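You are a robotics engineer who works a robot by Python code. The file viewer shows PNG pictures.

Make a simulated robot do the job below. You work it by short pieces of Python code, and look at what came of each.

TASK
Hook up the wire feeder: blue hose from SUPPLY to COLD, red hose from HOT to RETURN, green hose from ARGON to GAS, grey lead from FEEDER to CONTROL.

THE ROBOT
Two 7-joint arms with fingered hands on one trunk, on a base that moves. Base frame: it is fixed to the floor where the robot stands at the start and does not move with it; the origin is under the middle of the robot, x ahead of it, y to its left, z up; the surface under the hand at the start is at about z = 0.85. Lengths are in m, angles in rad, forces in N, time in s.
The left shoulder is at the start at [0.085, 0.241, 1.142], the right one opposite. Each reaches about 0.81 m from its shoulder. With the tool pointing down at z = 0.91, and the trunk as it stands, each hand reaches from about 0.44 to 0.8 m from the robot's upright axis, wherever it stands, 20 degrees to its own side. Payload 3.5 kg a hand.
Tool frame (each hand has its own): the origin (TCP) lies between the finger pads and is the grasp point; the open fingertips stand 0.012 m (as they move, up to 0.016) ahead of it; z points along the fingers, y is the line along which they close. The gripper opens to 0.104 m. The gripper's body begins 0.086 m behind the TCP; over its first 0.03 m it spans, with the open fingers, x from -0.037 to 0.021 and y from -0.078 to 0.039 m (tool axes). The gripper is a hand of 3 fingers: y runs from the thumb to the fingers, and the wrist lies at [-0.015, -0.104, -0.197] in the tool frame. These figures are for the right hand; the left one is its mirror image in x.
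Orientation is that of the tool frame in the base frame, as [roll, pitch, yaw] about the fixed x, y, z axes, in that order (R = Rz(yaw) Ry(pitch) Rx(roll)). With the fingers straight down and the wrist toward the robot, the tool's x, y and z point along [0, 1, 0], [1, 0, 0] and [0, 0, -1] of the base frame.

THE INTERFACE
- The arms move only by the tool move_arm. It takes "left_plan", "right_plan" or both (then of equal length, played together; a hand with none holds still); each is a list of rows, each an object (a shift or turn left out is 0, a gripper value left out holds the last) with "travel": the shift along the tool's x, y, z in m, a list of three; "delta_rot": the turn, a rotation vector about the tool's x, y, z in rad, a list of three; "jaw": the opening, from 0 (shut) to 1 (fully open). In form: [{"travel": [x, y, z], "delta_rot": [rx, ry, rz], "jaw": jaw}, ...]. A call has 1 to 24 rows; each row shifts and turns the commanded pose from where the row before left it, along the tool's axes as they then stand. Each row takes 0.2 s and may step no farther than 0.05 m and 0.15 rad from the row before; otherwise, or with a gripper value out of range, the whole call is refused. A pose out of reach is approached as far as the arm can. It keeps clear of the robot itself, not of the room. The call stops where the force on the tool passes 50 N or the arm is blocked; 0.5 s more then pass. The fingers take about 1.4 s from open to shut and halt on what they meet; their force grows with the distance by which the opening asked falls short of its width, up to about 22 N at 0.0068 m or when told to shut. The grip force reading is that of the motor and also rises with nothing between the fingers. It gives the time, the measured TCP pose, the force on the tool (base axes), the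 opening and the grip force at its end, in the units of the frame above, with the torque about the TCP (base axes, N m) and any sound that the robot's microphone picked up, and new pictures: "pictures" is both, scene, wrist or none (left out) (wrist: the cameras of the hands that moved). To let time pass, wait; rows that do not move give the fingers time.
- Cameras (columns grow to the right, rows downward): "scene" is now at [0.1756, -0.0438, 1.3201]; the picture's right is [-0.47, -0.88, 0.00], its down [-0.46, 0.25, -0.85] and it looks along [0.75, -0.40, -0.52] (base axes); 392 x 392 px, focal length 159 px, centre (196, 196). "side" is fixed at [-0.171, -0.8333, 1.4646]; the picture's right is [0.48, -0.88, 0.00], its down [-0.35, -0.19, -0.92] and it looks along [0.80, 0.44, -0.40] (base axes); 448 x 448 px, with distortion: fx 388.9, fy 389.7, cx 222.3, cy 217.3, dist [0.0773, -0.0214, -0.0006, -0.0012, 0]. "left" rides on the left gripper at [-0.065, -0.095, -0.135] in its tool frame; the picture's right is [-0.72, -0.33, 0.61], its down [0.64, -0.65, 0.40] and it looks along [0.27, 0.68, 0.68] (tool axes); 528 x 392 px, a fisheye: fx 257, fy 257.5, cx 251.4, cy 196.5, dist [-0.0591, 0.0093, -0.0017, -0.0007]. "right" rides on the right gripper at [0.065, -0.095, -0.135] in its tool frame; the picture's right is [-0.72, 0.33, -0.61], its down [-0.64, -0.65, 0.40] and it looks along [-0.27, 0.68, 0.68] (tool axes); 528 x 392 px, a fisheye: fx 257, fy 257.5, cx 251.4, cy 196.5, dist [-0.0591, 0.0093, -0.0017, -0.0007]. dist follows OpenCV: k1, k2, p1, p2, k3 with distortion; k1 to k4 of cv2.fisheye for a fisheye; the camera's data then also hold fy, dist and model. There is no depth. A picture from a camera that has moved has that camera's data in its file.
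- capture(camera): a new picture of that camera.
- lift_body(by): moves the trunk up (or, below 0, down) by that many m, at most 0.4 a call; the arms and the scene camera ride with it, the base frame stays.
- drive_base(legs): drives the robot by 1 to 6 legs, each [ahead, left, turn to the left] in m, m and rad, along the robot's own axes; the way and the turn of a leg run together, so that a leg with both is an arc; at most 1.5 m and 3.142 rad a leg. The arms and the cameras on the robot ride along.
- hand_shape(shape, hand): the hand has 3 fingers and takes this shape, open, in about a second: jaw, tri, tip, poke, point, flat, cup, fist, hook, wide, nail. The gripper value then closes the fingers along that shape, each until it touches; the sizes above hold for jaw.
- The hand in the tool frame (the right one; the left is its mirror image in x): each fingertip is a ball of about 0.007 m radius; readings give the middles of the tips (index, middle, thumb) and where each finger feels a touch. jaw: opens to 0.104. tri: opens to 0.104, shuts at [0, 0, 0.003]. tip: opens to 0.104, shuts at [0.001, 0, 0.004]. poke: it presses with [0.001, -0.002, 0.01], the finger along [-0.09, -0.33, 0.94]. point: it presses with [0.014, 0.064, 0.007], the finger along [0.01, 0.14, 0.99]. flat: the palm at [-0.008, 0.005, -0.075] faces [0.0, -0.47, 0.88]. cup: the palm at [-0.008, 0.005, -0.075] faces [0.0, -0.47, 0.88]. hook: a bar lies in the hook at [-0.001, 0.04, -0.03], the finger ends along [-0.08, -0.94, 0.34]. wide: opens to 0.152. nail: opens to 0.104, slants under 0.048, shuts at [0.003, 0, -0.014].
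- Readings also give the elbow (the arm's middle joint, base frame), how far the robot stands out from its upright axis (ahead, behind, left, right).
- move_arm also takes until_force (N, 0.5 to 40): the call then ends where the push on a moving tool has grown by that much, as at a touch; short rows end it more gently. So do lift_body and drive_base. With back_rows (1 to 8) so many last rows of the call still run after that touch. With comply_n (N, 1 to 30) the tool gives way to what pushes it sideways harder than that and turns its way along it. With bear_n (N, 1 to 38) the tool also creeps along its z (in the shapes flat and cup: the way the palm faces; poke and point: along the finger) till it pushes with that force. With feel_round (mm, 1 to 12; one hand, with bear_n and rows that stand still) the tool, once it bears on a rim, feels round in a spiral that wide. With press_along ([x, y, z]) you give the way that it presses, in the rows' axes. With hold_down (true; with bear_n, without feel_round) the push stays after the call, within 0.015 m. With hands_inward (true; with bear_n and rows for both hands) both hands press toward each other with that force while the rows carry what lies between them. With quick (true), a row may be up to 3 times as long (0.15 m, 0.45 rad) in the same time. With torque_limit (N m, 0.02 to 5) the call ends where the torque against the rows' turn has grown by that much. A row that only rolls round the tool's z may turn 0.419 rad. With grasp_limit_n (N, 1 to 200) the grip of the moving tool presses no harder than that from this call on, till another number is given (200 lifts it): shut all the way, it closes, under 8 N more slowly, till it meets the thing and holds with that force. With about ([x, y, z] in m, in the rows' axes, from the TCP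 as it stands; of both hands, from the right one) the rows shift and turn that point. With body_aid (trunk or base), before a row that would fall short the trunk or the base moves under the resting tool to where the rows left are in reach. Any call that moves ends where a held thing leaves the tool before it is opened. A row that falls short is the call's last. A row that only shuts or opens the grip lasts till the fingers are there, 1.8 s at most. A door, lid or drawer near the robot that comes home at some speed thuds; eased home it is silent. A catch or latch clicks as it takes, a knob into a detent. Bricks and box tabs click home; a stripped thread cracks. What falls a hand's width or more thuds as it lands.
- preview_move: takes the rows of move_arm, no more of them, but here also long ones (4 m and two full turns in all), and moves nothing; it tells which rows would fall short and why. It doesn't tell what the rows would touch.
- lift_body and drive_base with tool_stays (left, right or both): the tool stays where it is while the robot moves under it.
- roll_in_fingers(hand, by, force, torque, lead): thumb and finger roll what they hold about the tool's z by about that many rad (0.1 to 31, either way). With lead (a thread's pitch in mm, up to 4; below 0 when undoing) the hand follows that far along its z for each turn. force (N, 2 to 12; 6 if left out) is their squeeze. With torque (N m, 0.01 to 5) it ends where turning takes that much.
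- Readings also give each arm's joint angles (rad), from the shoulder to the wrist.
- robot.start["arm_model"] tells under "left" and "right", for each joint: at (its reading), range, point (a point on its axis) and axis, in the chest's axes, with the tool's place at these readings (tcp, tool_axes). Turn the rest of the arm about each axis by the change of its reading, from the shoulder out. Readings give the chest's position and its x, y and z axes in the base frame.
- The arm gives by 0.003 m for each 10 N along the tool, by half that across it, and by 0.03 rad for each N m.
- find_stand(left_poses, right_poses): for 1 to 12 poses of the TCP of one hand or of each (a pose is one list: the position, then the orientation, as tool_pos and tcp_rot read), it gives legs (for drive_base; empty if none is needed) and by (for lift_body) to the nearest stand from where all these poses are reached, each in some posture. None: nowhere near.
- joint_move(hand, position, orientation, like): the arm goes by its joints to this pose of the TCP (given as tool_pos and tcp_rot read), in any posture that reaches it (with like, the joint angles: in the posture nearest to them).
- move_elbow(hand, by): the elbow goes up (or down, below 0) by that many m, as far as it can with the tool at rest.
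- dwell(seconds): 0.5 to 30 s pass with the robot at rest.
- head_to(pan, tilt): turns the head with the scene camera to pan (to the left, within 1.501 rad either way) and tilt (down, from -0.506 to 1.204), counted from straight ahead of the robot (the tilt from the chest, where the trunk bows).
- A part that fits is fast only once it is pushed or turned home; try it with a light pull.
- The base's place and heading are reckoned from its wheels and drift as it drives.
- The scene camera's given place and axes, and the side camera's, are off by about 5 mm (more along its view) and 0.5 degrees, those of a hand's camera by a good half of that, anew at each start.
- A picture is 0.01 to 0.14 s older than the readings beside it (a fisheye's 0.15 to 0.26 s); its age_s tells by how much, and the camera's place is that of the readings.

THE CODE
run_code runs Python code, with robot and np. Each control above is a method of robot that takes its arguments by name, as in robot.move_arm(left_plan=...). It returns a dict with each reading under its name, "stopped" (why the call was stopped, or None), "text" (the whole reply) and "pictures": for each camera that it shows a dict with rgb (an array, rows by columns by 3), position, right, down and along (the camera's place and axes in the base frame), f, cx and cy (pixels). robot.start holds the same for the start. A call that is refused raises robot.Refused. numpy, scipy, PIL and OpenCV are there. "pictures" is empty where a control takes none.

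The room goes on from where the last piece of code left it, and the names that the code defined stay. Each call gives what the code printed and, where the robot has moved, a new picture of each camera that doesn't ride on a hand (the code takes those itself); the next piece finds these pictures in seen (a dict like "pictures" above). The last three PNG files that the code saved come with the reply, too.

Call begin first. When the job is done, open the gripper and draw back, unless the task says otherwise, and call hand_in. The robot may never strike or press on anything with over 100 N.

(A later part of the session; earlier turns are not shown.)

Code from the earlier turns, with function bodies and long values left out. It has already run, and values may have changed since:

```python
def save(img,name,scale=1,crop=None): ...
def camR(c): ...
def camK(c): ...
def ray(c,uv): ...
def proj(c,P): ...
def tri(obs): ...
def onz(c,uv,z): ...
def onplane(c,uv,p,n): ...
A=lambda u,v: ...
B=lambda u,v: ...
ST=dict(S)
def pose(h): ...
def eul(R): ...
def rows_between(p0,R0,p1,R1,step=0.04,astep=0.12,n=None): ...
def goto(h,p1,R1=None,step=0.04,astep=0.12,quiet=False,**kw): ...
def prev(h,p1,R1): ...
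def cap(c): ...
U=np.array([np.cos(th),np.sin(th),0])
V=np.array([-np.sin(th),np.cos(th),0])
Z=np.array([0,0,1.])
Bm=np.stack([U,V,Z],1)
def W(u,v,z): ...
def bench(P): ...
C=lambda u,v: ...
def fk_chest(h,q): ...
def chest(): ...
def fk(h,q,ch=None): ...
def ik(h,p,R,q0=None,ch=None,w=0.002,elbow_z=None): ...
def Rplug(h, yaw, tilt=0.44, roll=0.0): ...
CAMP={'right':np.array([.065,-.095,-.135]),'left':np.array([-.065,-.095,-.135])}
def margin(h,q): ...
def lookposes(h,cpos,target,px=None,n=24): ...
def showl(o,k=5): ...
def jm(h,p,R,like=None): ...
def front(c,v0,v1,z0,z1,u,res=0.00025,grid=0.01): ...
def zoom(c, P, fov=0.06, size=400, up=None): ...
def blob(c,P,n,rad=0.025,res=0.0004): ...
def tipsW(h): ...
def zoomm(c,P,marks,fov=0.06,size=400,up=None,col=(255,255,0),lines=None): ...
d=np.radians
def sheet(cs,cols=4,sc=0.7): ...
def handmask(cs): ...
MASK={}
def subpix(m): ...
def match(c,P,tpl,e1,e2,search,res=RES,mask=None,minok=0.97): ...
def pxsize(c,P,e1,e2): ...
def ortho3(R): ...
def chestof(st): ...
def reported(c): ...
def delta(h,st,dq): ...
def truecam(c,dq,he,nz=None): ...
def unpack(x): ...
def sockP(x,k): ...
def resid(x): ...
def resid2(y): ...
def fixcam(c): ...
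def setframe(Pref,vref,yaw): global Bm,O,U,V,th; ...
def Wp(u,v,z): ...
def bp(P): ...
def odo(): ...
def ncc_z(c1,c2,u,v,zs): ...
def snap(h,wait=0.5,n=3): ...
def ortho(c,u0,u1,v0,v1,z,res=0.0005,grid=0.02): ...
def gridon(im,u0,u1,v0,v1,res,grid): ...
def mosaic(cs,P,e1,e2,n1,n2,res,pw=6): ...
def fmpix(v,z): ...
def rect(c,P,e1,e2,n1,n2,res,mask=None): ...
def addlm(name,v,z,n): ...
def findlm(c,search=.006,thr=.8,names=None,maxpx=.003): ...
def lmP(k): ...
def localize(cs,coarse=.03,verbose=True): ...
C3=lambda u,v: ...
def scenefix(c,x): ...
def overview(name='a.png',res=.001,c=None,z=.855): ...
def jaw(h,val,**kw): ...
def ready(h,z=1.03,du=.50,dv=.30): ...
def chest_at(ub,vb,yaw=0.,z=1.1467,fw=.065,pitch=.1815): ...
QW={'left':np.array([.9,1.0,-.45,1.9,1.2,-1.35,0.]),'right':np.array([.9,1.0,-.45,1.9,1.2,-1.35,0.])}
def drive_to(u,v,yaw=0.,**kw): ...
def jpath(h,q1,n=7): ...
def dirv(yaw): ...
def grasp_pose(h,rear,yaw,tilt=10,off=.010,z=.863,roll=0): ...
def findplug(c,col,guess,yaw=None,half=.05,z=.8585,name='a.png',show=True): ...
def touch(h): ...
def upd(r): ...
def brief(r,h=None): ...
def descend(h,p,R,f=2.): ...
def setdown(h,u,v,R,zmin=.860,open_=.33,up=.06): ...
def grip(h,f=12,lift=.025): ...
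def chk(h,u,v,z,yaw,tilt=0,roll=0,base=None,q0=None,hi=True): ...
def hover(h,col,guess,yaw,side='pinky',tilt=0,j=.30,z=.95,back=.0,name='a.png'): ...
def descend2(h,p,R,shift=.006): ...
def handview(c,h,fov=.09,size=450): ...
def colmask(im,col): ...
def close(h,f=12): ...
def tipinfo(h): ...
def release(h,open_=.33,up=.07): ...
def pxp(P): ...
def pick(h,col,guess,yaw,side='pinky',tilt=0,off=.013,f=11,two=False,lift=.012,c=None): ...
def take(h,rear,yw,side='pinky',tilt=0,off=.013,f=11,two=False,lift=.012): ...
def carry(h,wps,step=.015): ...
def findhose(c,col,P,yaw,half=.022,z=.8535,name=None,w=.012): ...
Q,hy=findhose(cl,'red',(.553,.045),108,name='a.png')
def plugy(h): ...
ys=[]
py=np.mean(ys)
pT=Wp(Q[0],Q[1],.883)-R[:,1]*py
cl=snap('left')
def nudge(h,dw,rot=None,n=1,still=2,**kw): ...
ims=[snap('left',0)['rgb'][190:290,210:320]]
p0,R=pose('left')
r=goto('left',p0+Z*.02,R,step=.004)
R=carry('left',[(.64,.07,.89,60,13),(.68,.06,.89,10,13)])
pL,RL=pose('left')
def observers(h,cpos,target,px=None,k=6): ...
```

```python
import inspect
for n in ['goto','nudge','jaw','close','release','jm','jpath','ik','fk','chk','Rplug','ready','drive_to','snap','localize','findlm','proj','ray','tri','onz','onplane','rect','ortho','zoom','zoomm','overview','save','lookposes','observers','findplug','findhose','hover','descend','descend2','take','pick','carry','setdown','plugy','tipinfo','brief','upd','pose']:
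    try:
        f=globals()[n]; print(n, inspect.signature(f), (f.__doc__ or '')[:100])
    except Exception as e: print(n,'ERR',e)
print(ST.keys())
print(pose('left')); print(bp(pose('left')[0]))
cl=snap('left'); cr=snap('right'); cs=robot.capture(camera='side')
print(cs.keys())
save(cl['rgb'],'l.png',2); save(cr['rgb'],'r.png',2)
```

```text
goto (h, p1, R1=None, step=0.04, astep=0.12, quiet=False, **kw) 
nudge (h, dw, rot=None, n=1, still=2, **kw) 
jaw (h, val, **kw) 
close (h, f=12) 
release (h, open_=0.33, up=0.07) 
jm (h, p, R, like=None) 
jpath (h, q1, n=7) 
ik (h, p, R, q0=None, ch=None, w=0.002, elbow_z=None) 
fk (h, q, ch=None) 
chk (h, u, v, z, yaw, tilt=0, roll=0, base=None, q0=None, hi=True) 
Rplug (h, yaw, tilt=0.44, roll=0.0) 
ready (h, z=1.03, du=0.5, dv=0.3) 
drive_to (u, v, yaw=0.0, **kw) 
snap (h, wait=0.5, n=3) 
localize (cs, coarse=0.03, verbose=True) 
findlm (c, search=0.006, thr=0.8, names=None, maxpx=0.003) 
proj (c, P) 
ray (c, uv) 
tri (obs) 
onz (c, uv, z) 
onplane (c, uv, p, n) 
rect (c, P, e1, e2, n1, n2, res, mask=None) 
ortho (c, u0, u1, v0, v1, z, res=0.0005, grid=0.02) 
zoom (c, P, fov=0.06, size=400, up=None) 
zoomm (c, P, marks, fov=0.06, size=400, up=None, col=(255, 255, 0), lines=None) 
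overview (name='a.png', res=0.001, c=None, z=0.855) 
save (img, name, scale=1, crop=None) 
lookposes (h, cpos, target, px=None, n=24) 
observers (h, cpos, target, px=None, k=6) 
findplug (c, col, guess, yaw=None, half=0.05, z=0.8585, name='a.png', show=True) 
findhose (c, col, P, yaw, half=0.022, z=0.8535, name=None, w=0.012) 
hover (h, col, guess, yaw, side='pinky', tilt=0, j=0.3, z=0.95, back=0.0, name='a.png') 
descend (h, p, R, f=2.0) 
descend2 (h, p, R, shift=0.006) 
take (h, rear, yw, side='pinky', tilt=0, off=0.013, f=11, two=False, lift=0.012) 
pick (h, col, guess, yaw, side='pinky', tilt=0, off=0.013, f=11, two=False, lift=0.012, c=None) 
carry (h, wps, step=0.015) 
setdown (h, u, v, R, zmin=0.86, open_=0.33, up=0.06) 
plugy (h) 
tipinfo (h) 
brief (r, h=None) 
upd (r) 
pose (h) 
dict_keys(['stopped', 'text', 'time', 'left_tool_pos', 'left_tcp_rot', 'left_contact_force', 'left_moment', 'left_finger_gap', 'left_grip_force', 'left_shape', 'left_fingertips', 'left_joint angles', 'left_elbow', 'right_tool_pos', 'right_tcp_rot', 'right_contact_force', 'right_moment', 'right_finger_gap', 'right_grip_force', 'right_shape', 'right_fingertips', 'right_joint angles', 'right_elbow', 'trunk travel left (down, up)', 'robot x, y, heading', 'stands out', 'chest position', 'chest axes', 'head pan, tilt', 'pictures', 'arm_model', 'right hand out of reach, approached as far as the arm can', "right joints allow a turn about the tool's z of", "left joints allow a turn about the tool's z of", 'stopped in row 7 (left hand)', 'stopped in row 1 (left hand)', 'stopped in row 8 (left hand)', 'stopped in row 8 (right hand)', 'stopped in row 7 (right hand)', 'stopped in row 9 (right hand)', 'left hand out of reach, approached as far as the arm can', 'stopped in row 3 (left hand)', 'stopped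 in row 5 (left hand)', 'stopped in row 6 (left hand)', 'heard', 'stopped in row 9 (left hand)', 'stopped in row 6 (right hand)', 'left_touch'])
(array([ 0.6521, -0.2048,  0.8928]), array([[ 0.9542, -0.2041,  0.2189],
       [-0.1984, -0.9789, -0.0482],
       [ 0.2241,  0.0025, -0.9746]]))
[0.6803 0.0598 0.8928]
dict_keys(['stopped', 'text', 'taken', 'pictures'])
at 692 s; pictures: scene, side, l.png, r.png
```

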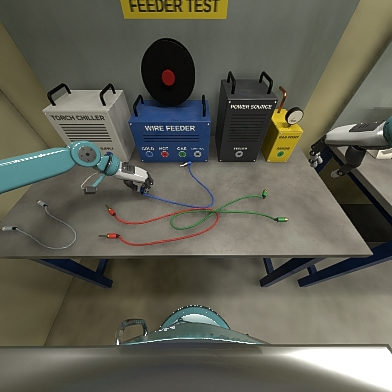

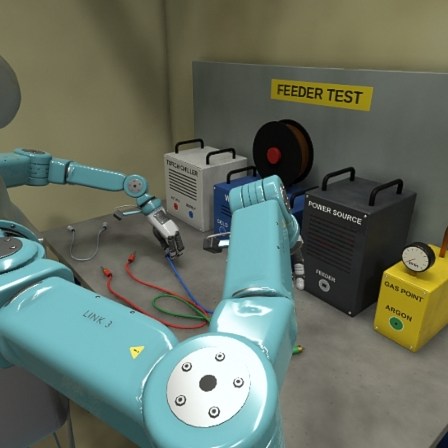

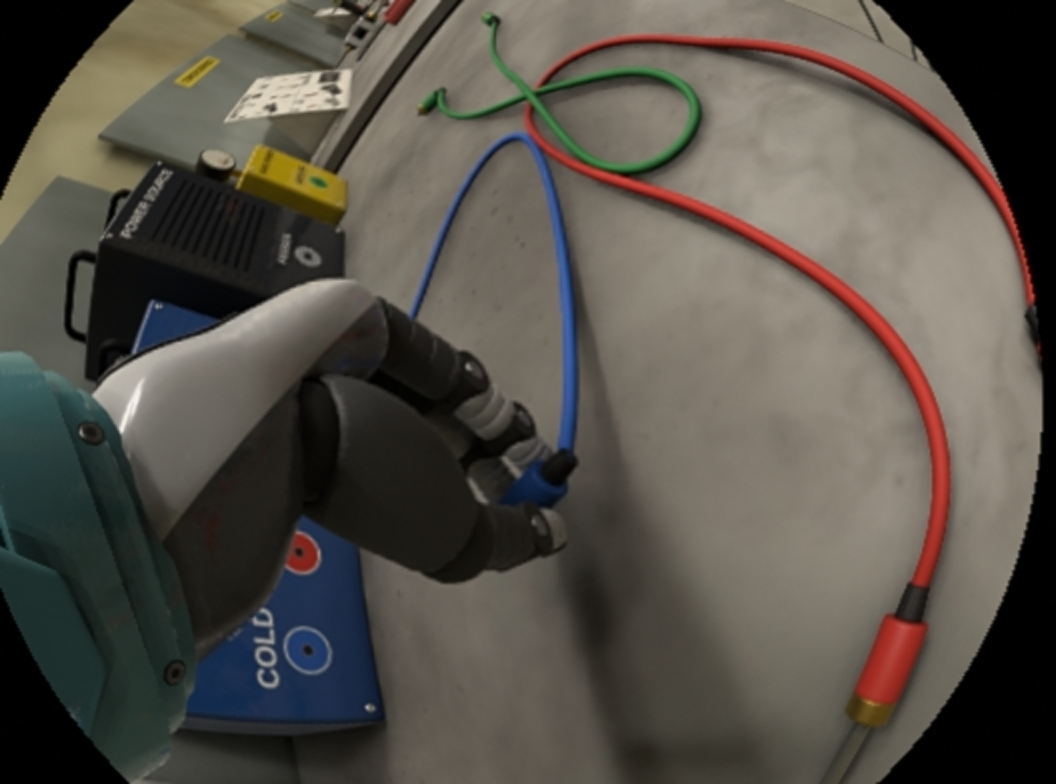

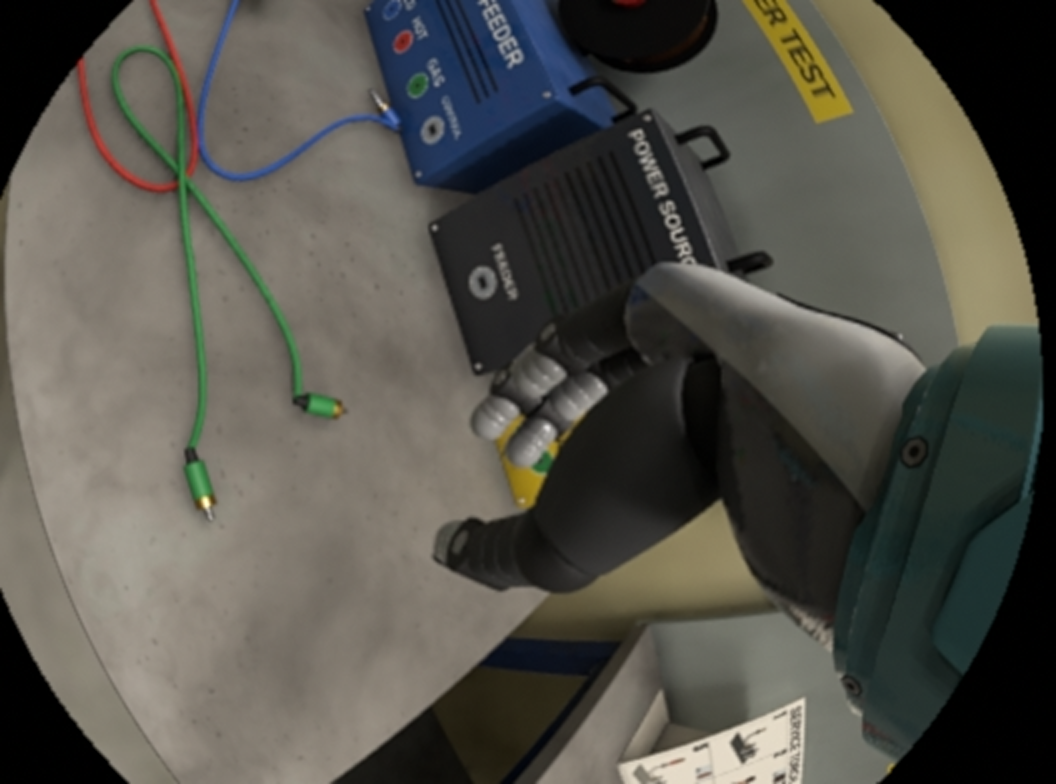

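```python
q=np.array(ST['left_joint angles']); print(q, ST['right_joint angles'])
print(fk('left',q))
print(ik('left',*pose('left')))
for base in [(0.25,0.05),(0.25,0.0),(0.25,0.1),(0.28,0.05)]:
    print(base, chk('left',0.865,0.25,0.90,0,13,0,base=base))
print(ST['chest position'],ST['chest axes'],ST['trunk travel left (down, up)'],ST['stands out'])
print([ (j['range']) for j in robot.start['arm_model']['right']['joints']] if 'joints' in robot.start['arm_model']['right'] else robot.start['arm_model']['right'])
print(QW); print(MASK.keys() if isinstance(MASK,dict) else type(MASK)); print(CAMP)
print(cl.keys())
import dis
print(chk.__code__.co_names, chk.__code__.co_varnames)
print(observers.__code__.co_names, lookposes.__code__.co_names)
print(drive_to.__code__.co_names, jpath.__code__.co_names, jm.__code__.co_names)
print(tipinfo('left'))
```

```text
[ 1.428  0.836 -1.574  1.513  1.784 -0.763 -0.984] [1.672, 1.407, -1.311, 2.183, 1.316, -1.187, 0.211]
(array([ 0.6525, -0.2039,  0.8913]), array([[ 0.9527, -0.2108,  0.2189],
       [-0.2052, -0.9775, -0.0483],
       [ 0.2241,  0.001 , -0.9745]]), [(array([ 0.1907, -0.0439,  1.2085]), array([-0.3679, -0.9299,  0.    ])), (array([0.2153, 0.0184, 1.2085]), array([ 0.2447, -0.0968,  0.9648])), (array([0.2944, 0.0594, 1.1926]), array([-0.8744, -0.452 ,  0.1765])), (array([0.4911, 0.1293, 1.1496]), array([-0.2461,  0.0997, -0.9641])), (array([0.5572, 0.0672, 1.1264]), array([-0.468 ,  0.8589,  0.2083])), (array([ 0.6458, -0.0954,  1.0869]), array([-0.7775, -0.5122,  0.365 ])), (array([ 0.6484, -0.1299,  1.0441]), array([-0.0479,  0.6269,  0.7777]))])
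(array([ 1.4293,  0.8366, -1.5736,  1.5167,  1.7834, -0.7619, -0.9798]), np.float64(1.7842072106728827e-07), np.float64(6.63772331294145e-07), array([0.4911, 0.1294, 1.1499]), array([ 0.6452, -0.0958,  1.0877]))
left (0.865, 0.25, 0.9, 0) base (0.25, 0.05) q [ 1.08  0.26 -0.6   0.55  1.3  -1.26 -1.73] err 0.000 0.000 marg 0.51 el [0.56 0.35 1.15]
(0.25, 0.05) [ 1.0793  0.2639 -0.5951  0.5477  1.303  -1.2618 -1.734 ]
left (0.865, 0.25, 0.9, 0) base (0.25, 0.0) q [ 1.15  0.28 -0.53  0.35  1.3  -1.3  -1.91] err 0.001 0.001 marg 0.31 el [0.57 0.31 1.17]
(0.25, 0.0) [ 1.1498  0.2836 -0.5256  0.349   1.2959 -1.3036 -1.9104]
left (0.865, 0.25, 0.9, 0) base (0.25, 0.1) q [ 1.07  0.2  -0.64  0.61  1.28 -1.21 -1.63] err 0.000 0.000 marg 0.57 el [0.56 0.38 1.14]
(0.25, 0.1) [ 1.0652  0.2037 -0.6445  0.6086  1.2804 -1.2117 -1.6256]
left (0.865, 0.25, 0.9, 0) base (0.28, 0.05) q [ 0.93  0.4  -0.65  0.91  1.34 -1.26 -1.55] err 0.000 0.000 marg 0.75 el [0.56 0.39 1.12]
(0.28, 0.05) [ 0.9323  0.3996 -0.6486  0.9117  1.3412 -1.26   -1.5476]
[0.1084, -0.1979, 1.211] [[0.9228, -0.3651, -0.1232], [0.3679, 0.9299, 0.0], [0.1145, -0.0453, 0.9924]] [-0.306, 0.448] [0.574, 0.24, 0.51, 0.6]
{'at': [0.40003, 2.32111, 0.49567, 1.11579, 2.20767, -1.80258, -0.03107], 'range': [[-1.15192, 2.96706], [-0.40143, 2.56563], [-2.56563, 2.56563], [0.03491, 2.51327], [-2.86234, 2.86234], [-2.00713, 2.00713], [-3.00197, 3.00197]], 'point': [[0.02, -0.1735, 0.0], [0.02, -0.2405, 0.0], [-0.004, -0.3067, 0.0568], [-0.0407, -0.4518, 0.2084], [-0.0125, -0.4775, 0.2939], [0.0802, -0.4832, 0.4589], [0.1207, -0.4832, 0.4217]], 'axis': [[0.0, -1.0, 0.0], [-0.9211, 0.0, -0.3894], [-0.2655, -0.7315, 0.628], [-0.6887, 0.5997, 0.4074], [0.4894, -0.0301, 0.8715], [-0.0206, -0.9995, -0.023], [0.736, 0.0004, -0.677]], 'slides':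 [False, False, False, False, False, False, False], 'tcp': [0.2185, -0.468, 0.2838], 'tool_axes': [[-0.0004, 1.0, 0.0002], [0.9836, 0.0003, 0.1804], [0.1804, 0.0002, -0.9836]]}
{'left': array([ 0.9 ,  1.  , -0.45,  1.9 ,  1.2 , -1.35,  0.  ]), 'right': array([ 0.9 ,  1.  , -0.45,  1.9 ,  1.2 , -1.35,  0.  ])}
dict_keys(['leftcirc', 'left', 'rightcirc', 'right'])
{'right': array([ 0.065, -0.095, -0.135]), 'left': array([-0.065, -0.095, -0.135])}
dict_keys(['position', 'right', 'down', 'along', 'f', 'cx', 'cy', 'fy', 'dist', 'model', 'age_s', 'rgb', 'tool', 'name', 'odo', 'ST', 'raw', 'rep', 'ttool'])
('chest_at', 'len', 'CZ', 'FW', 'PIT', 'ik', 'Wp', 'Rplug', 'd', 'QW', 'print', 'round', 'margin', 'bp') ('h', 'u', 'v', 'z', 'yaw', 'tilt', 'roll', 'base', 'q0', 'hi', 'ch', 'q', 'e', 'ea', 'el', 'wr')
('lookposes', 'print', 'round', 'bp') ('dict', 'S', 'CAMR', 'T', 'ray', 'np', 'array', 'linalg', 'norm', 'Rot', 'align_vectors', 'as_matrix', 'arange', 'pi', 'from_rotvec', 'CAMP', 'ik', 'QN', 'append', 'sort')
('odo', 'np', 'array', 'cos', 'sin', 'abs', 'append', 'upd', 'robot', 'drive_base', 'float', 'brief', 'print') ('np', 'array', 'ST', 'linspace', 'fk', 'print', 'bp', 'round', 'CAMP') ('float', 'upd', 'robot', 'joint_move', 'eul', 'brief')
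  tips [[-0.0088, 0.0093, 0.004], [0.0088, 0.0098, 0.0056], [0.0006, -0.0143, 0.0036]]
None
at 692 s; pictures: none, as the robot has not moved
```

```python
p,R=pose('left')
goto('left',Wp(0.665,0.06,0.90),Rplug('left',0,d(13),0),step=0.01)
drive_to(0.235,0.05)
print(bp(pose('left')[0]), ST.get('left_touch'), ST['left_grip_force'])
p,R=pose('left')
goto('left',p+W(-0.03,0,0),R,step=0.01)
drive_to(0.275,0.05)
cl=snap('left'); cr=snap('right')
localize([cl,cr])
print(bp(pose('left')[0]), bp(pose('right')[0]), ST.get('left_touch'), ST['left_grip_force'], odo())
save(cl['rgb'],'l.png',2); save(cr['rgb'],'r.png',2)
```

```text
left uvz [0.6639 0.0609 0.8989] F [ 0.6 -0.7  0.1] M [ 0.01  0.01 -0.03] gap 0.0049 gf 10.0 q [ 1.41  0.85 -1.52  1.51  1.88 -0.87 -1.19] el [0.4  0.32 1.15] [[-0.0077, 0.005, 0.0031], [0.0084, 0.0053, 0.0056], [0.001, -0.0098, 0.0039]]
left uvz [0.7631 0.2426 0.8979] F [-0.1 -0.1 -0.4] M [-0.01  0.02  0.  ] gap 0.0049 gf 9.9 q [ 1.41  0.85 -1.52  1.51  1.88 -0.87 -1.19] el [0.5  0.5  1.15] [[-0.0076, 0.0047, 0.003], [0.0096, 0.0049, 0.0057], [0.0005, -0.0099, 0.0042]]
right uvz [ 0.6873 -0.2898  1.0781] F [0.  1.1 0.2] M [ 0.01 -0.02  0.  ] gap 0.0335 gf 0.1 q [ 1.67  1.41 -1.31  2.18  1.32 -1.19  0.21] el [ 0.36 -0.49  1.21] 
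base [ 0.2234  0.0452 -0.0021]
[0.7631 0.2426 0.8979] [[-0.0076, 0.0047, 0.003], [0.0096, 0.0049, 0.0057], [0.0005, -0.0099, 0.0042]] 9.9
left uvz [0.7314 0.2427 0.8998] F [-0.3  0.3 -0.6] M [-0.01 -0.04 -0.04] gap 0.0049 gf 9.8 q [ 1.4   0.93 -1.54  1.67  1.82 -0.83 -1.1 ] el [0.48 0.51 1.15] [[-0.0088, 0.0047, 0.0028], [0.0091, 0.0055, 0.0048], [0.0014, -0.0099, 0.004]]
left uvz [0.7809 0.2455 0.9013] F [-0.6  0.8 -0.2] M [-0.03 -0.01 -0.02] gap 0.0049 gf 10.2 q [ 1.4   0.93 -1.54  1.67  1.82 -0.83 -1.1 ] el [0.53 0.52 1.15] [[-0.0081, 0.0047, 0.0027], [0.0092, 0.0051, 0.0046], [0.0009, -0.0101, 0.0044]]
right uvz [ 0.7377 -0.2878  1.0787] F [ 0.1 -0.3  0. ] M [ 0.01 -0.01 -0.05] gap 0.0335 gf 0.1 q [ 1.67  1.41 -1.31  2.18  1.32 -1.19  0.21] el [ 0.42 -0.48  1.22] 
base [0.279  0.0477 0.0039]
loc n 13 shift [-0.0015  0.0013] dyaw 0.0051 med px 0.07 sd [0.0002 0.0002 0.0012]
loc n 19 shift [ 0.     -0.0001] dyaw 0.0000 med px 0.09 sd [0.0002 0.0002 0.0013]
[0.7851 0.2447 0.8992] [ 0.7396 -0.2869  1.0785] [[-0.0081, 0.0051, 0.0029], [0.0092, 0.0049, 0.0051], [0.0013, -0.0099, 0.0037]] 9.6 [ 0.2821  0.0497 -0.0011]
at 698 s; pictures: scene, side, l.png, r.png
```

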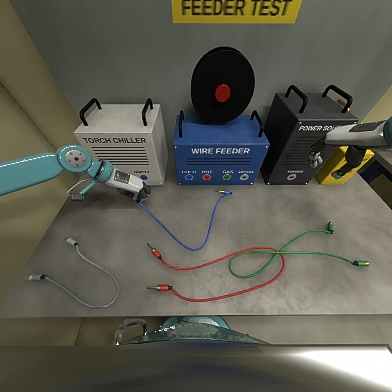

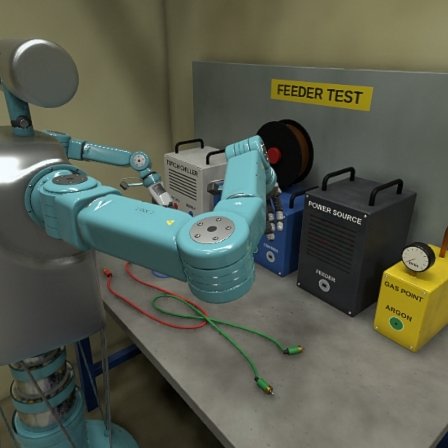

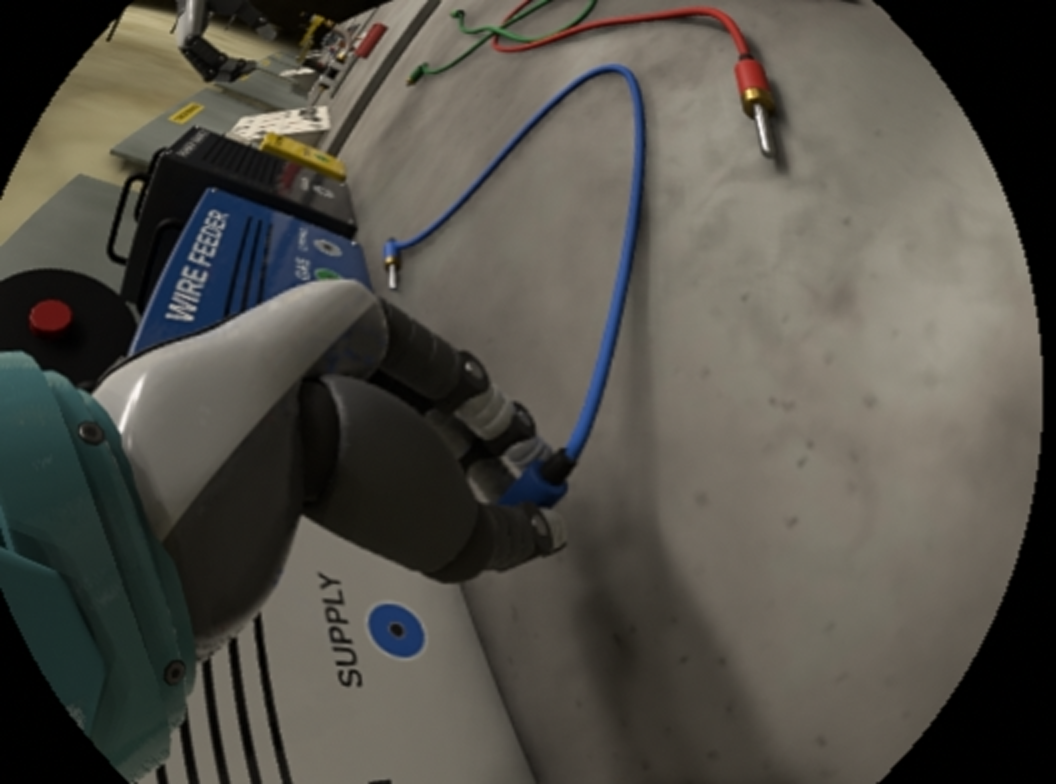

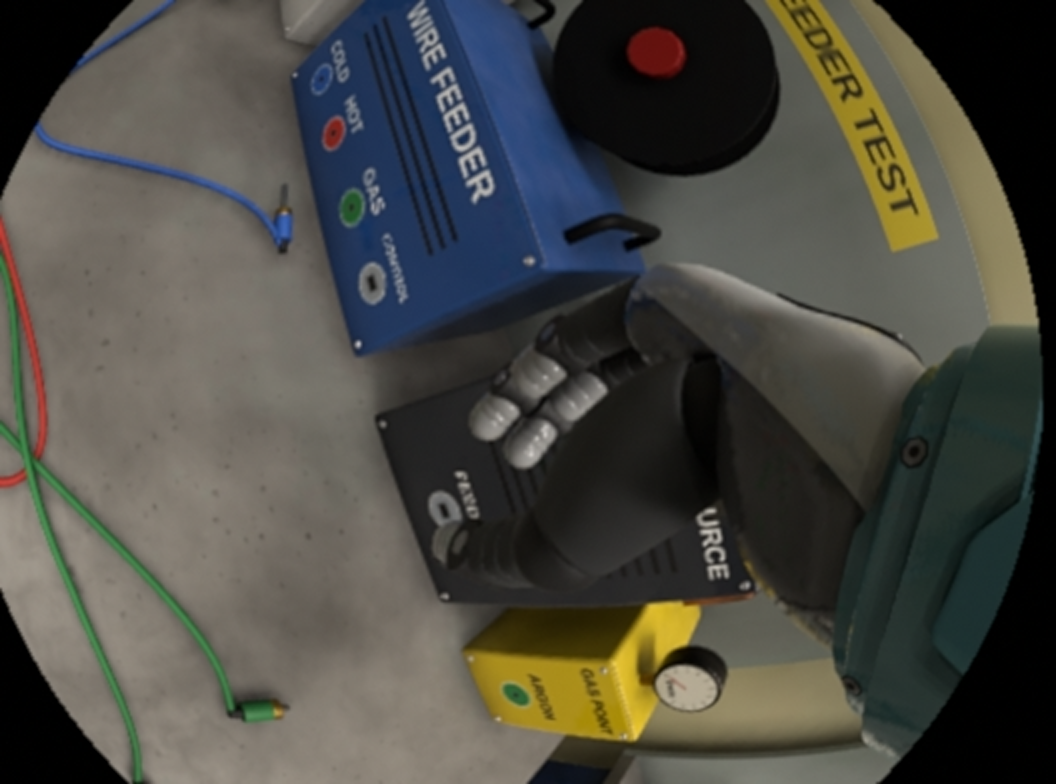

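```python
from scipy.spatial.transform import Rotation as Rot
import time
HS=np.array([[0,0.02,0.003,0.014],[0,-0.02,0.003,0.012],[0,0.04,-0.04,0.028],[0,-0.04,-0.04,0.02],[0,0.02,-0.08,0.04],[-0.005,-0.025,-0.095,0.04],[-0.008,-0.06,-0.135,0.058],[-0.015,-0.104,-0.197,0.055],[0.065,-0.095,-0.135,0.028],[0.06,-0.11,-0.17,0.03]])
BOX=[(0.885,1.2,0.182,0.418,1.09),(0.885,1.2,-0.2,0.118,1.05),(0.885,1.2,-0.43,-0.252,1.13),(0.885,1.2,-0.578,-0.48,1.08),(0.91,1.2,0.182,0.418,1.14),(0.91,1.2,-0.2,0.118,1.10),(0.91,1.2,-0.43,-0.252,1.18),(0.95,1.2,-0.15,0.07,1.3)]
def bpa(P):
    P=np.atleast_2d(P); o=Wp(0,0,0); return np.stack([(P-o)@U,(P-o)@V,P[:,2]],1)
def spheres(h,p,R,el=None):
    S_=HS.copy()
    if h=='left': S_[:,0]*=-1
    C=p+S_[:,:3]@R.T; r=list(S_[:,3])
    if el is not None:
        w=C[7]; ex=[w+(el-w)*t for t in (0.25,0.5,0.75,1.0)]
        C=np.vstack([C,ex]); r+= [0.05,0.05,0.055,0.06]
    return bpa(C),np.array(r)
def roomclear(C,r):
    m=np.min(C[:,2]-r-0.85)
    for u0,u1,v0,v1,zt in BOX:
        dd=np.stack([np.maximum(0,np.maximum(u0-C[:,0],C[:,0]-u1)),np.maximum(0,np.maximum(v0-C[:,1],C[:,1]-v1)),np.maximum(0,C[:,2]-zt)],1)
        m=min(m,np.min(np.linalg.norm(dd,axis=1)-r))
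    return m
def pairclear(A,B):
    return np.min(np.linalg.norm(A[0][:,None]-B[0][None],axis=2)-A[1][:,None]-B[1][None])
CAX={'right':np.array([[-0.72,0.33,-0.61],[-0.64,-0.65,0.40],[-0.27,0.68,0.68]]),'left':np.array([[-0.72,-0.33,0.61],[0.64,-0.65,0.40],[0.27,0.68,0.68]])}
for k in CAX:
    u_,s_,v_=np.linalg.svd(CAX[k]); CAX[k]=u_@v_
def pxdir(h,px):
    x=(px[0]-251.4)/257; y=(px[1]-196.5)/257; t=np.hypot(x,y); t2=t*(1+0.06*t*t)
    return CAX[h].T@np.array([np.sin(t2)*x/t,np.sin(t2)*y/t,np.cos(t2)])
def obs_search(h,T,box,others,n=20000,nik=120,rc=0.015,pc=0.02,q0=None,seed=0,show=8,wq=0.02):
    """T bench target; box=(u0,u1,v0,v1,z0,z1) camera region; others: list of sphere sets"""
    rng=np.random.default_rng(seed); Tw=Wp(*T); out=[]
    pxs=[(150,200),(100,200),(150,120),(120,280),(200,80),(80,140),(160,300),(270,70),(190,180),(330,70),(250,340)]
    if h=='left': pxs=[(528-x-12,y) for x,y in pxs]
    dirs=[pxdir(h,x) for x in pxs]
    q0=np.array(ST[h+'_joint angles']) if q0 is None else q0
    sh=bp(fk(h,q0)[2][1][0])
    for i in range(n):
        c=rng.uniform(box[0::2],box[1::2]); cw=Wp(*c); dv=Tw-cw; D=np.linalg.norm(dv); dv/=D
        k=rng.integers(len(dirs)); a=dirs[k]
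        ax=np.cross(a,dv); R0=Rot.from_rotvec(ax/np.linalg.norm(ax)*np.arccos(np.clip(a@dv,-1,1))).as_matrix()
        R=Rot.from_rotvec(dv*rng.uniform(-np.pi,np.pi)).as_matrix()@R0
        p=cw-R@CAMP[h]; A=spheres(h,p,R)
        if np.linalg.norm(A[0][7]-sh)>0.56: continue
        if roomclear(*A)<rc: continue
        if others and min(pairclear(A,B) for B in others)<pc: continue
        out.append((D,p,R,c,pxs[k]))
    out.sort(key=lambda x:x[0]); res=[]
    print('cands',len(out))
    sel=out[:nik] if len(out)<=nik else [out[int(j)] for j in np.unique((np.linspace(0,1,nik)**1.7*(len(out)-1)).astype(int))]
    for D,p,R,c,px in sel:
        q,e,ea,el,wr=ik(h,p,R,q0=q0)
        if e>0.002 or ea>0.01: continue
        A=spheres(h,p,R,el); m=margin(h,q) if margin.__code__.co_argcount==2 else margin(q)
        if m<0.12 or roomclear(*A)<rc or (others and min(pairclear(A,B) for B in others)<pc): continue
        res.append(dict(D=D,p=p,R=R,c=c,px=px,q=q,m=m,el=bp(el),rc=roomclear(*A),pc=min([pairclear(A,B) for B in others]+[1]),dq=np.abs(q-q0).max()))
    res.sort(key=lambda x:x['D']+wq*x['dq'])
    for i,x in enumerate(res[:show]): print(i,'D %.3f'%x['D'],'cam',x['c'].round(3),'tcp',bp(x['p']).round(3),x['px'],'q',x['q'].round(2),'m %.2f rc %.3f pc %.3f'%(x['m'],x['rc'],x['pc']),'el',x['el'].round(2))
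    return res
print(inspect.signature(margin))
RL=Rplug('left',0,d(13),0)
oth=[spheres('left',Wp(u,0.25,0.90),RL,Wp(0.55,0.45,1.13)) for u in (0.80,0.865)]
t=time.time()
oA=obs_search('right',(0.86,0.25,0.90),(0.77,0.85,0.03,0.2,0.92,1.02),oth,n=8000); print(time.time()-t)
oB=obs_search('right',(0.86,0.25,0.90),(0.78,0.86,0.12,0.26,1.0,1.15),oth,n=8000); print(time.time()-t)
```

```text
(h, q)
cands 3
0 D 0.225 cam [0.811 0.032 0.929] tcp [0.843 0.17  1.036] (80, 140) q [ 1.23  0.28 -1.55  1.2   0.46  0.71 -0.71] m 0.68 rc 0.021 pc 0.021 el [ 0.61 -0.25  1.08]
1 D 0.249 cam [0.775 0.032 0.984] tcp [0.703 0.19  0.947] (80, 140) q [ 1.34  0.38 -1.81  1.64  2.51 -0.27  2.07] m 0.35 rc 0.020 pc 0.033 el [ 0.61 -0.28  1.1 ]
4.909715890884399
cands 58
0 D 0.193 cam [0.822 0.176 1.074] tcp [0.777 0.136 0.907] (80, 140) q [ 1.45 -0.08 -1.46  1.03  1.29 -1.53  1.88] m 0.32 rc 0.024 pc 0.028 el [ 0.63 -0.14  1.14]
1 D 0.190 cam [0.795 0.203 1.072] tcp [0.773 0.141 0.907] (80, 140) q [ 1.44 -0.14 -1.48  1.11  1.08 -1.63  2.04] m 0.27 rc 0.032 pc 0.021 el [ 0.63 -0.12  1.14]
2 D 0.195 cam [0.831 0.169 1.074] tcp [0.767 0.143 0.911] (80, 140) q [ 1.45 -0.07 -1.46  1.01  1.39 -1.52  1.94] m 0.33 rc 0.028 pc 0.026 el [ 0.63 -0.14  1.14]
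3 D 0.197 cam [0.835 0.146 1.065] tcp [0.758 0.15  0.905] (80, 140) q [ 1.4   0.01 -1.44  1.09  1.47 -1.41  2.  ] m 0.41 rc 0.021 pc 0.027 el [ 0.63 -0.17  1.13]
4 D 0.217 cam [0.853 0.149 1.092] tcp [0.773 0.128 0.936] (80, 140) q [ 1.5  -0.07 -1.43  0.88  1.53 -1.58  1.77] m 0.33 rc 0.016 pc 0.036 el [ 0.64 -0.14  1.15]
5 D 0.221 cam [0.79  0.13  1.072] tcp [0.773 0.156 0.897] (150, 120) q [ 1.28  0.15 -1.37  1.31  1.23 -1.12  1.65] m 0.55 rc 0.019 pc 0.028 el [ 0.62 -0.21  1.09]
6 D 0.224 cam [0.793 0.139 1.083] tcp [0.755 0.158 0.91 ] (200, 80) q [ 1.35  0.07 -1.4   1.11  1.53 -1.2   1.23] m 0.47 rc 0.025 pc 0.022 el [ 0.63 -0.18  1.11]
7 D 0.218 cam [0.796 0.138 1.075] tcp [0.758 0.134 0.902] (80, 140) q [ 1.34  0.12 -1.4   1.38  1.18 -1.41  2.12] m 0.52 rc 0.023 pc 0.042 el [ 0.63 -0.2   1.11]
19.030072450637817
at 698 s; pictures: none, as the robot has not moved
```

```python
o=oB[3]; pO=o['p']+W(-0.008,0,0.02); RO=o['R']
def pathcheck(h,p1,R1,others=(),n=8,verbose=True):
    p0,R0=pose(h); rv=Rot.from_matrix(R0.T@R1).as_rotvec(); q=np.array(ST[h+'_joint angles']); worst=1
    for t in np.linspace(0,1,n+1)[1:]:
        p=p0+(p1-p0)*t; R=R0@Rot.from_rotvec(rv*t).as_matrix()
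        q,e,ea,el,wr=ik(h,p,R,q0=q); A=spheres(h,p,R,el)
        rc=roomclear(*A); pc=min([pairclear(A,B) for B in others]+[1]); worst=min(worst,rc,pc)
        if verbose: print('%.2f'%t,bp(p).round(3),'e %.3f m %.2f rc %.3f pc %.3f'%(e,margin(h,q),rc,pc),q.round(2),bp(el).round(2))
    return worst
def cur(h): return spheres(h,*pose(h),np.array(ST[h+'_elbow']))
print(np.degrees(Rot.from_matrix(pose('right')[1].T@RO).as_rotvec()))
w=pathcheck('right',pO+W(-0.03,-0.03,0.08),RO,[cur('left')])
if w>0.02:
    goto('right',pO+W(-0.03,-0.03,0.08),RO)
    goto('right',pO,RO,step=0.02)
    cr=snap('right'); save(cr['rgb'],'r.png',2)
    save(zoom(cr,Wp(0.83,0.25,0.9),fov=0.16,size=800,up=U),'z.png')
```

```text
[51.1077 50.9184 74.2635]
0.12 [ 0.737 -0.236  1.069] e 0.000 m 0.33 rc 0.088 pc 0.391 [ 1.7   1.22 -1.33  2.19  1.27 -1.37  0.58] [ 0.47 -0.46  1.22]
0.25 [ 0.735 -0.185  1.06 ] e 0.000 m 0.38 rc 0.086 pc 0.348 [ 1.71  1.03 -1.36  2.14  1.28 -1.51  0.89] [ 0.52 -0.43  1.22]
0.38 [ 0.732 -0.134  1.051] e 0.000 m 0.41 rc 0.079 pc 0.306 [ 1.71  0.85 -1.37  2.05  1.33 -1.6   1.17] [ 0.56 -0.4   1.22]
0.50 [ 0.73  -0.084  1.042] e 0.000 m 0.36 rc 0.077 pc 0.262 [ 1.69  0.69 -1.38  1.95  1.39 -1.65  1.42] [ 0.59 -0.36  1.21]
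0.62 [ 0.728 -0.033  1.033] e 0.000 m 0.35 rc 0.075 pc 0.213 [ 1.66  0.55 -1.38  1.83  1.45 -1.66  1.65] [ 0.61 -0.32  1.2 ]
0.75 [0.725 0.018 1.023] e 0.000 m 0.36 rc 0.072 pc 0.161 [ 1.63  0.42 -1.38  1.71  1.51 -1.65  1.85] [ 0.63 -0.29  1.19]
0.88 [0.723 0.069 1.014] e 0.000 m 0.39 rc 0.074 pc 0.111 [ 1.58  0.3  -1.37  1.59  1.55 -1.62  2.05] [ 0.64 -0.25  1.18]
1.00 [0.72  0.12  1.005] e 0.000 m 0.44 rc 0.083 pc 0.064 [ 1.54  0.19 -1.35  1.47  1.58 -1.56  2.23] [ 0.64 -0.22  1.17]
right uvz [0.7183 0.1213 1.007 ] F [-0.7  0.2  0.4] M [0.02 0.01 0.01] gap 0.0335 gf 0.0 q [ 1.52  0.18 -1.32  1.48  1.56 -1.59  2.24] el [ 0.64 -0.22  1.16] 
right uvz [0.7535 0.148  0.9241] F [-1.6  0.2  1. ] M [-0.01  0.04  0.  ] gap 0.0335 gf 0.0 q [ 1.42  0.04 -1.4   1.16  1.47 -1.45  2.04] el [ 0.63 -0.17  1.13]
at 704 s; pictures: scene, side, r.png, z.png
```

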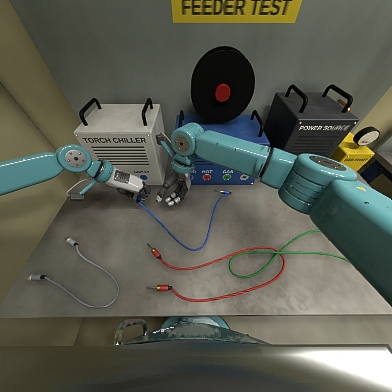

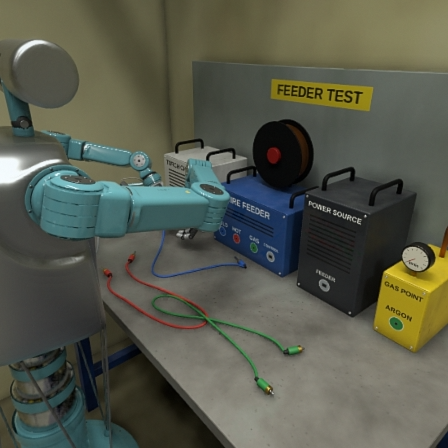

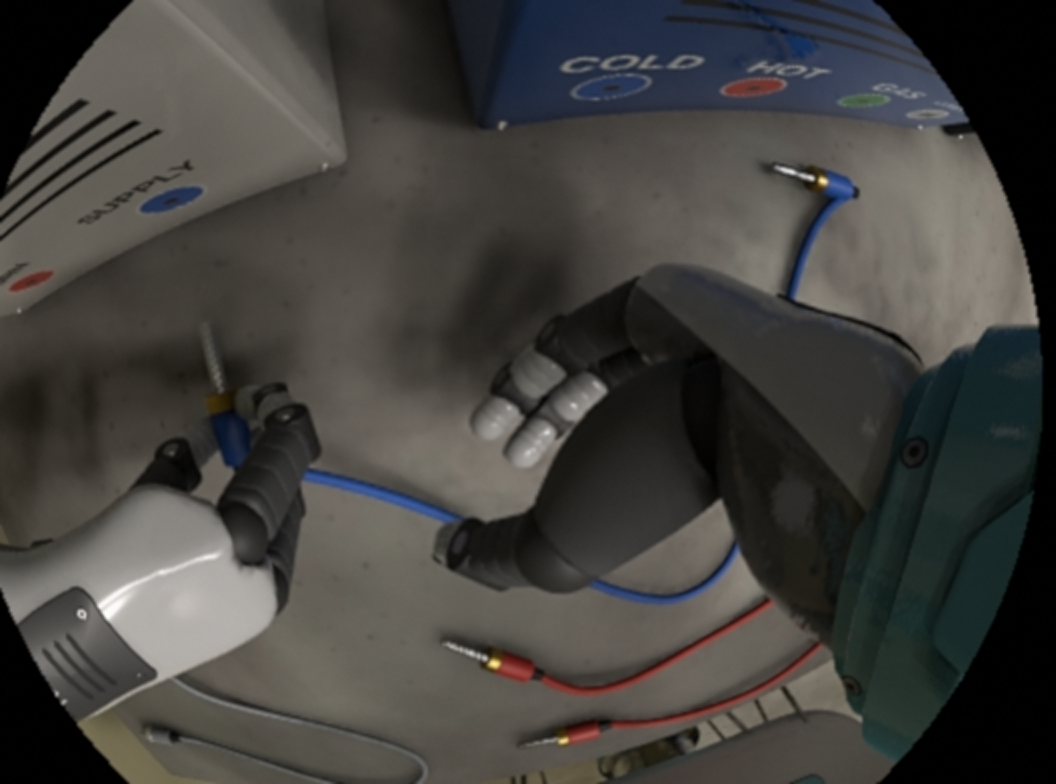

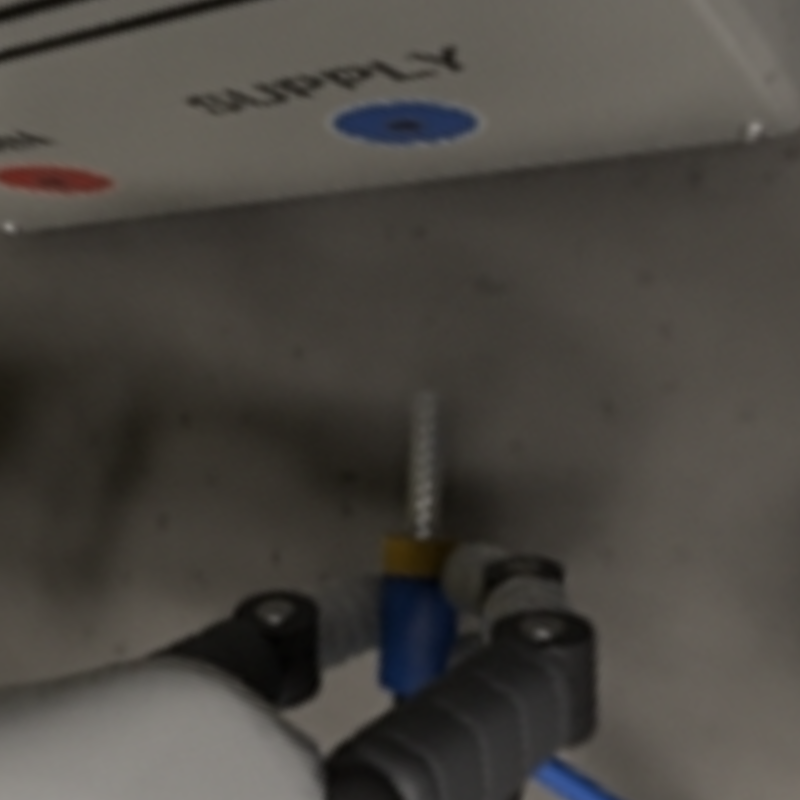

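```python
import cv2
from PIL import Image
def vz(c,P,fov=0.08,size=640,up=None,gain=None,marks=(),lines=(),ticks=True):
    up=U if up is None else up
    o=np.array(c['position']); a=P-o; a/=np.linalg.norm(a)
    e2=-(up-a*(up@a)); e2/=np.linalg.norm(e2); e1=np.cross(e2,a)
    g=(np.arange(size)-size/2)*fov/size
    X=P+g[None,:,None]*e1+g[:,None,None]*e2
    uv=np.asarray(proj(c,X.reshape(-1,3))).reshape(size,size,2).astype(np.float32)
    im=cv2.remap(np.asarray(c['rgb']).astype(np.float32),uv[...,0],uv[...,1],cv2.INTER_CUBIC)
    if gain is None: gain=min(2.5,215/max(40,np.percentile(im,99)))
    im=np.clip(im*gain,0,255).astype(np.uint8).copy()
    def topx(Q):
        dq=Q-o; Qp=o+dq*((P-o)@a)/(dq@a)-P; return np.array([Qp@e1,Qp@e2])*size/fov+size/2
    def toray(x,y):
        Q=P+((x-size/2)*e1+(y-size/2)*e2)*fov/size; r_=Q-o; return o,r_/np.linalg.norm(r_)
    raw=im.copy()
    for Q in marks:
        x,y=topx(Q); cv2.drawMarker(im,(int(round(x)),int(round(y))),(255,255,0),cv2.MARKER_CROSS,9,1)
    for L in lines:
        pts=np.array([topx(Q) for Q in L]); cv2.polylines(im,[np.round(pts*8).astype(np.int32)],False,(0,255,255),1,cv2.LINE_AA,3)
    if ticks:
        for t in range(0,size,40):
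            cv2.line(im,(t,0),(t,6),(255,255,255),1); cv2.line(im,(0,t),(6,t),(255,255,255),1)
            if t%80==0 and t: cv2.putText(im,str(t),(t-12,18),0,0.38,(255,255,255),1); cv2.putText(im,str(t),(8,t+4),0,0.38,(255,255,255),1)
    return dict(im=im,raw=raw,topx=topx,toray=toray,c=c)
def meanpose(h,n=6):
    ps=[];Rs=[]
    for i in range(n):
        r=robot.dwell(seconds=0.5); upd(r); p,R=pose(h); ps.append(p);Rs.append(R)
    return np.mean(ps,0),Rot.from_matrix(np.array(Rs)).mean().as_matrix()
print(type(cr['ttool']), cr['ttool'])
views=[]
def addview(h,hold,fov=0.08,ahead=0.025):
    c=snap(h); ch=snap(hold); p,R=ch['ttool']
    sx=1 if hold=='left' else -1
    z=vz(c,p+R@np.array([sx*ahead,0,0.008]),fov=fov); z['tp']=(p,R); z['own']=ch; views.append(z); return z
z1=addview('right','left')
p,R=pose('left'); R2=Rplug('left',0,d(13),d(-32))
w=pathcheck('left',p+W(0.0,0.0,0.035),R2,[cur('right')],n=3)
if w>0.015:
    goto('left',p+W(0.0,0.0,0.035),R2,step=0.01,astep=0.06)
    z2=addview('right','left')
    save(np.hstack([z1['im'],z2['im']]),'z.png'); save(z2['c']['rgb'],'r.png',2)
```

```text
<class 'tuple'> (array([ 0.7496, -0.1486,  0.9241]), array([[ 0.9729,  0.166 , -0.161 ],
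       [ 0.2293, -0.601 ,  0.7657],
       [ 0.0304, -0.7818, -0.6227]]))
0.33 [0.785 0.245 0.911] e 0.000 m 0.81 rc 0.042 pc 0.024 [ 1.29  0.98 -1.41  1.63  2.05 -0.81 -1.32] [0.52 0.53 1.14]
0.67 [0.785 0.245 0.923] e 0.000 m 0.57 rc 0.051 pc 0.035 [ 1.16  1.   -1.28  1.56  2.29 -0.84 -1.54] [0.51 0.53 1.12]
1.00 [0.785 0.245 0.934] e 0.000 m 0.36 rc 0.059 pc 0.044 [ 1.04  0.99 -1.15  1.48  2.5  -0.91 -1.73] [0.5  0.53 1.1 ]
left uvz [0.7857 0.2454 0.9342] F [0.1 0.1 0.5] M [-0.02 -0.03  0.02] gap 0.0049 gf 9.8 q [ 1.06  1.   -1.18  1.48  2.53 -0.91 -1.75] el [0.5  0.53 1.11] [[-0.008, 0.0051, 0.0023], [0.0087, 0.0049, 0.005], [0.0004, -0.0097, 0.0037]]
at 709 s; pictures: scene, side, z.png, r.png
```

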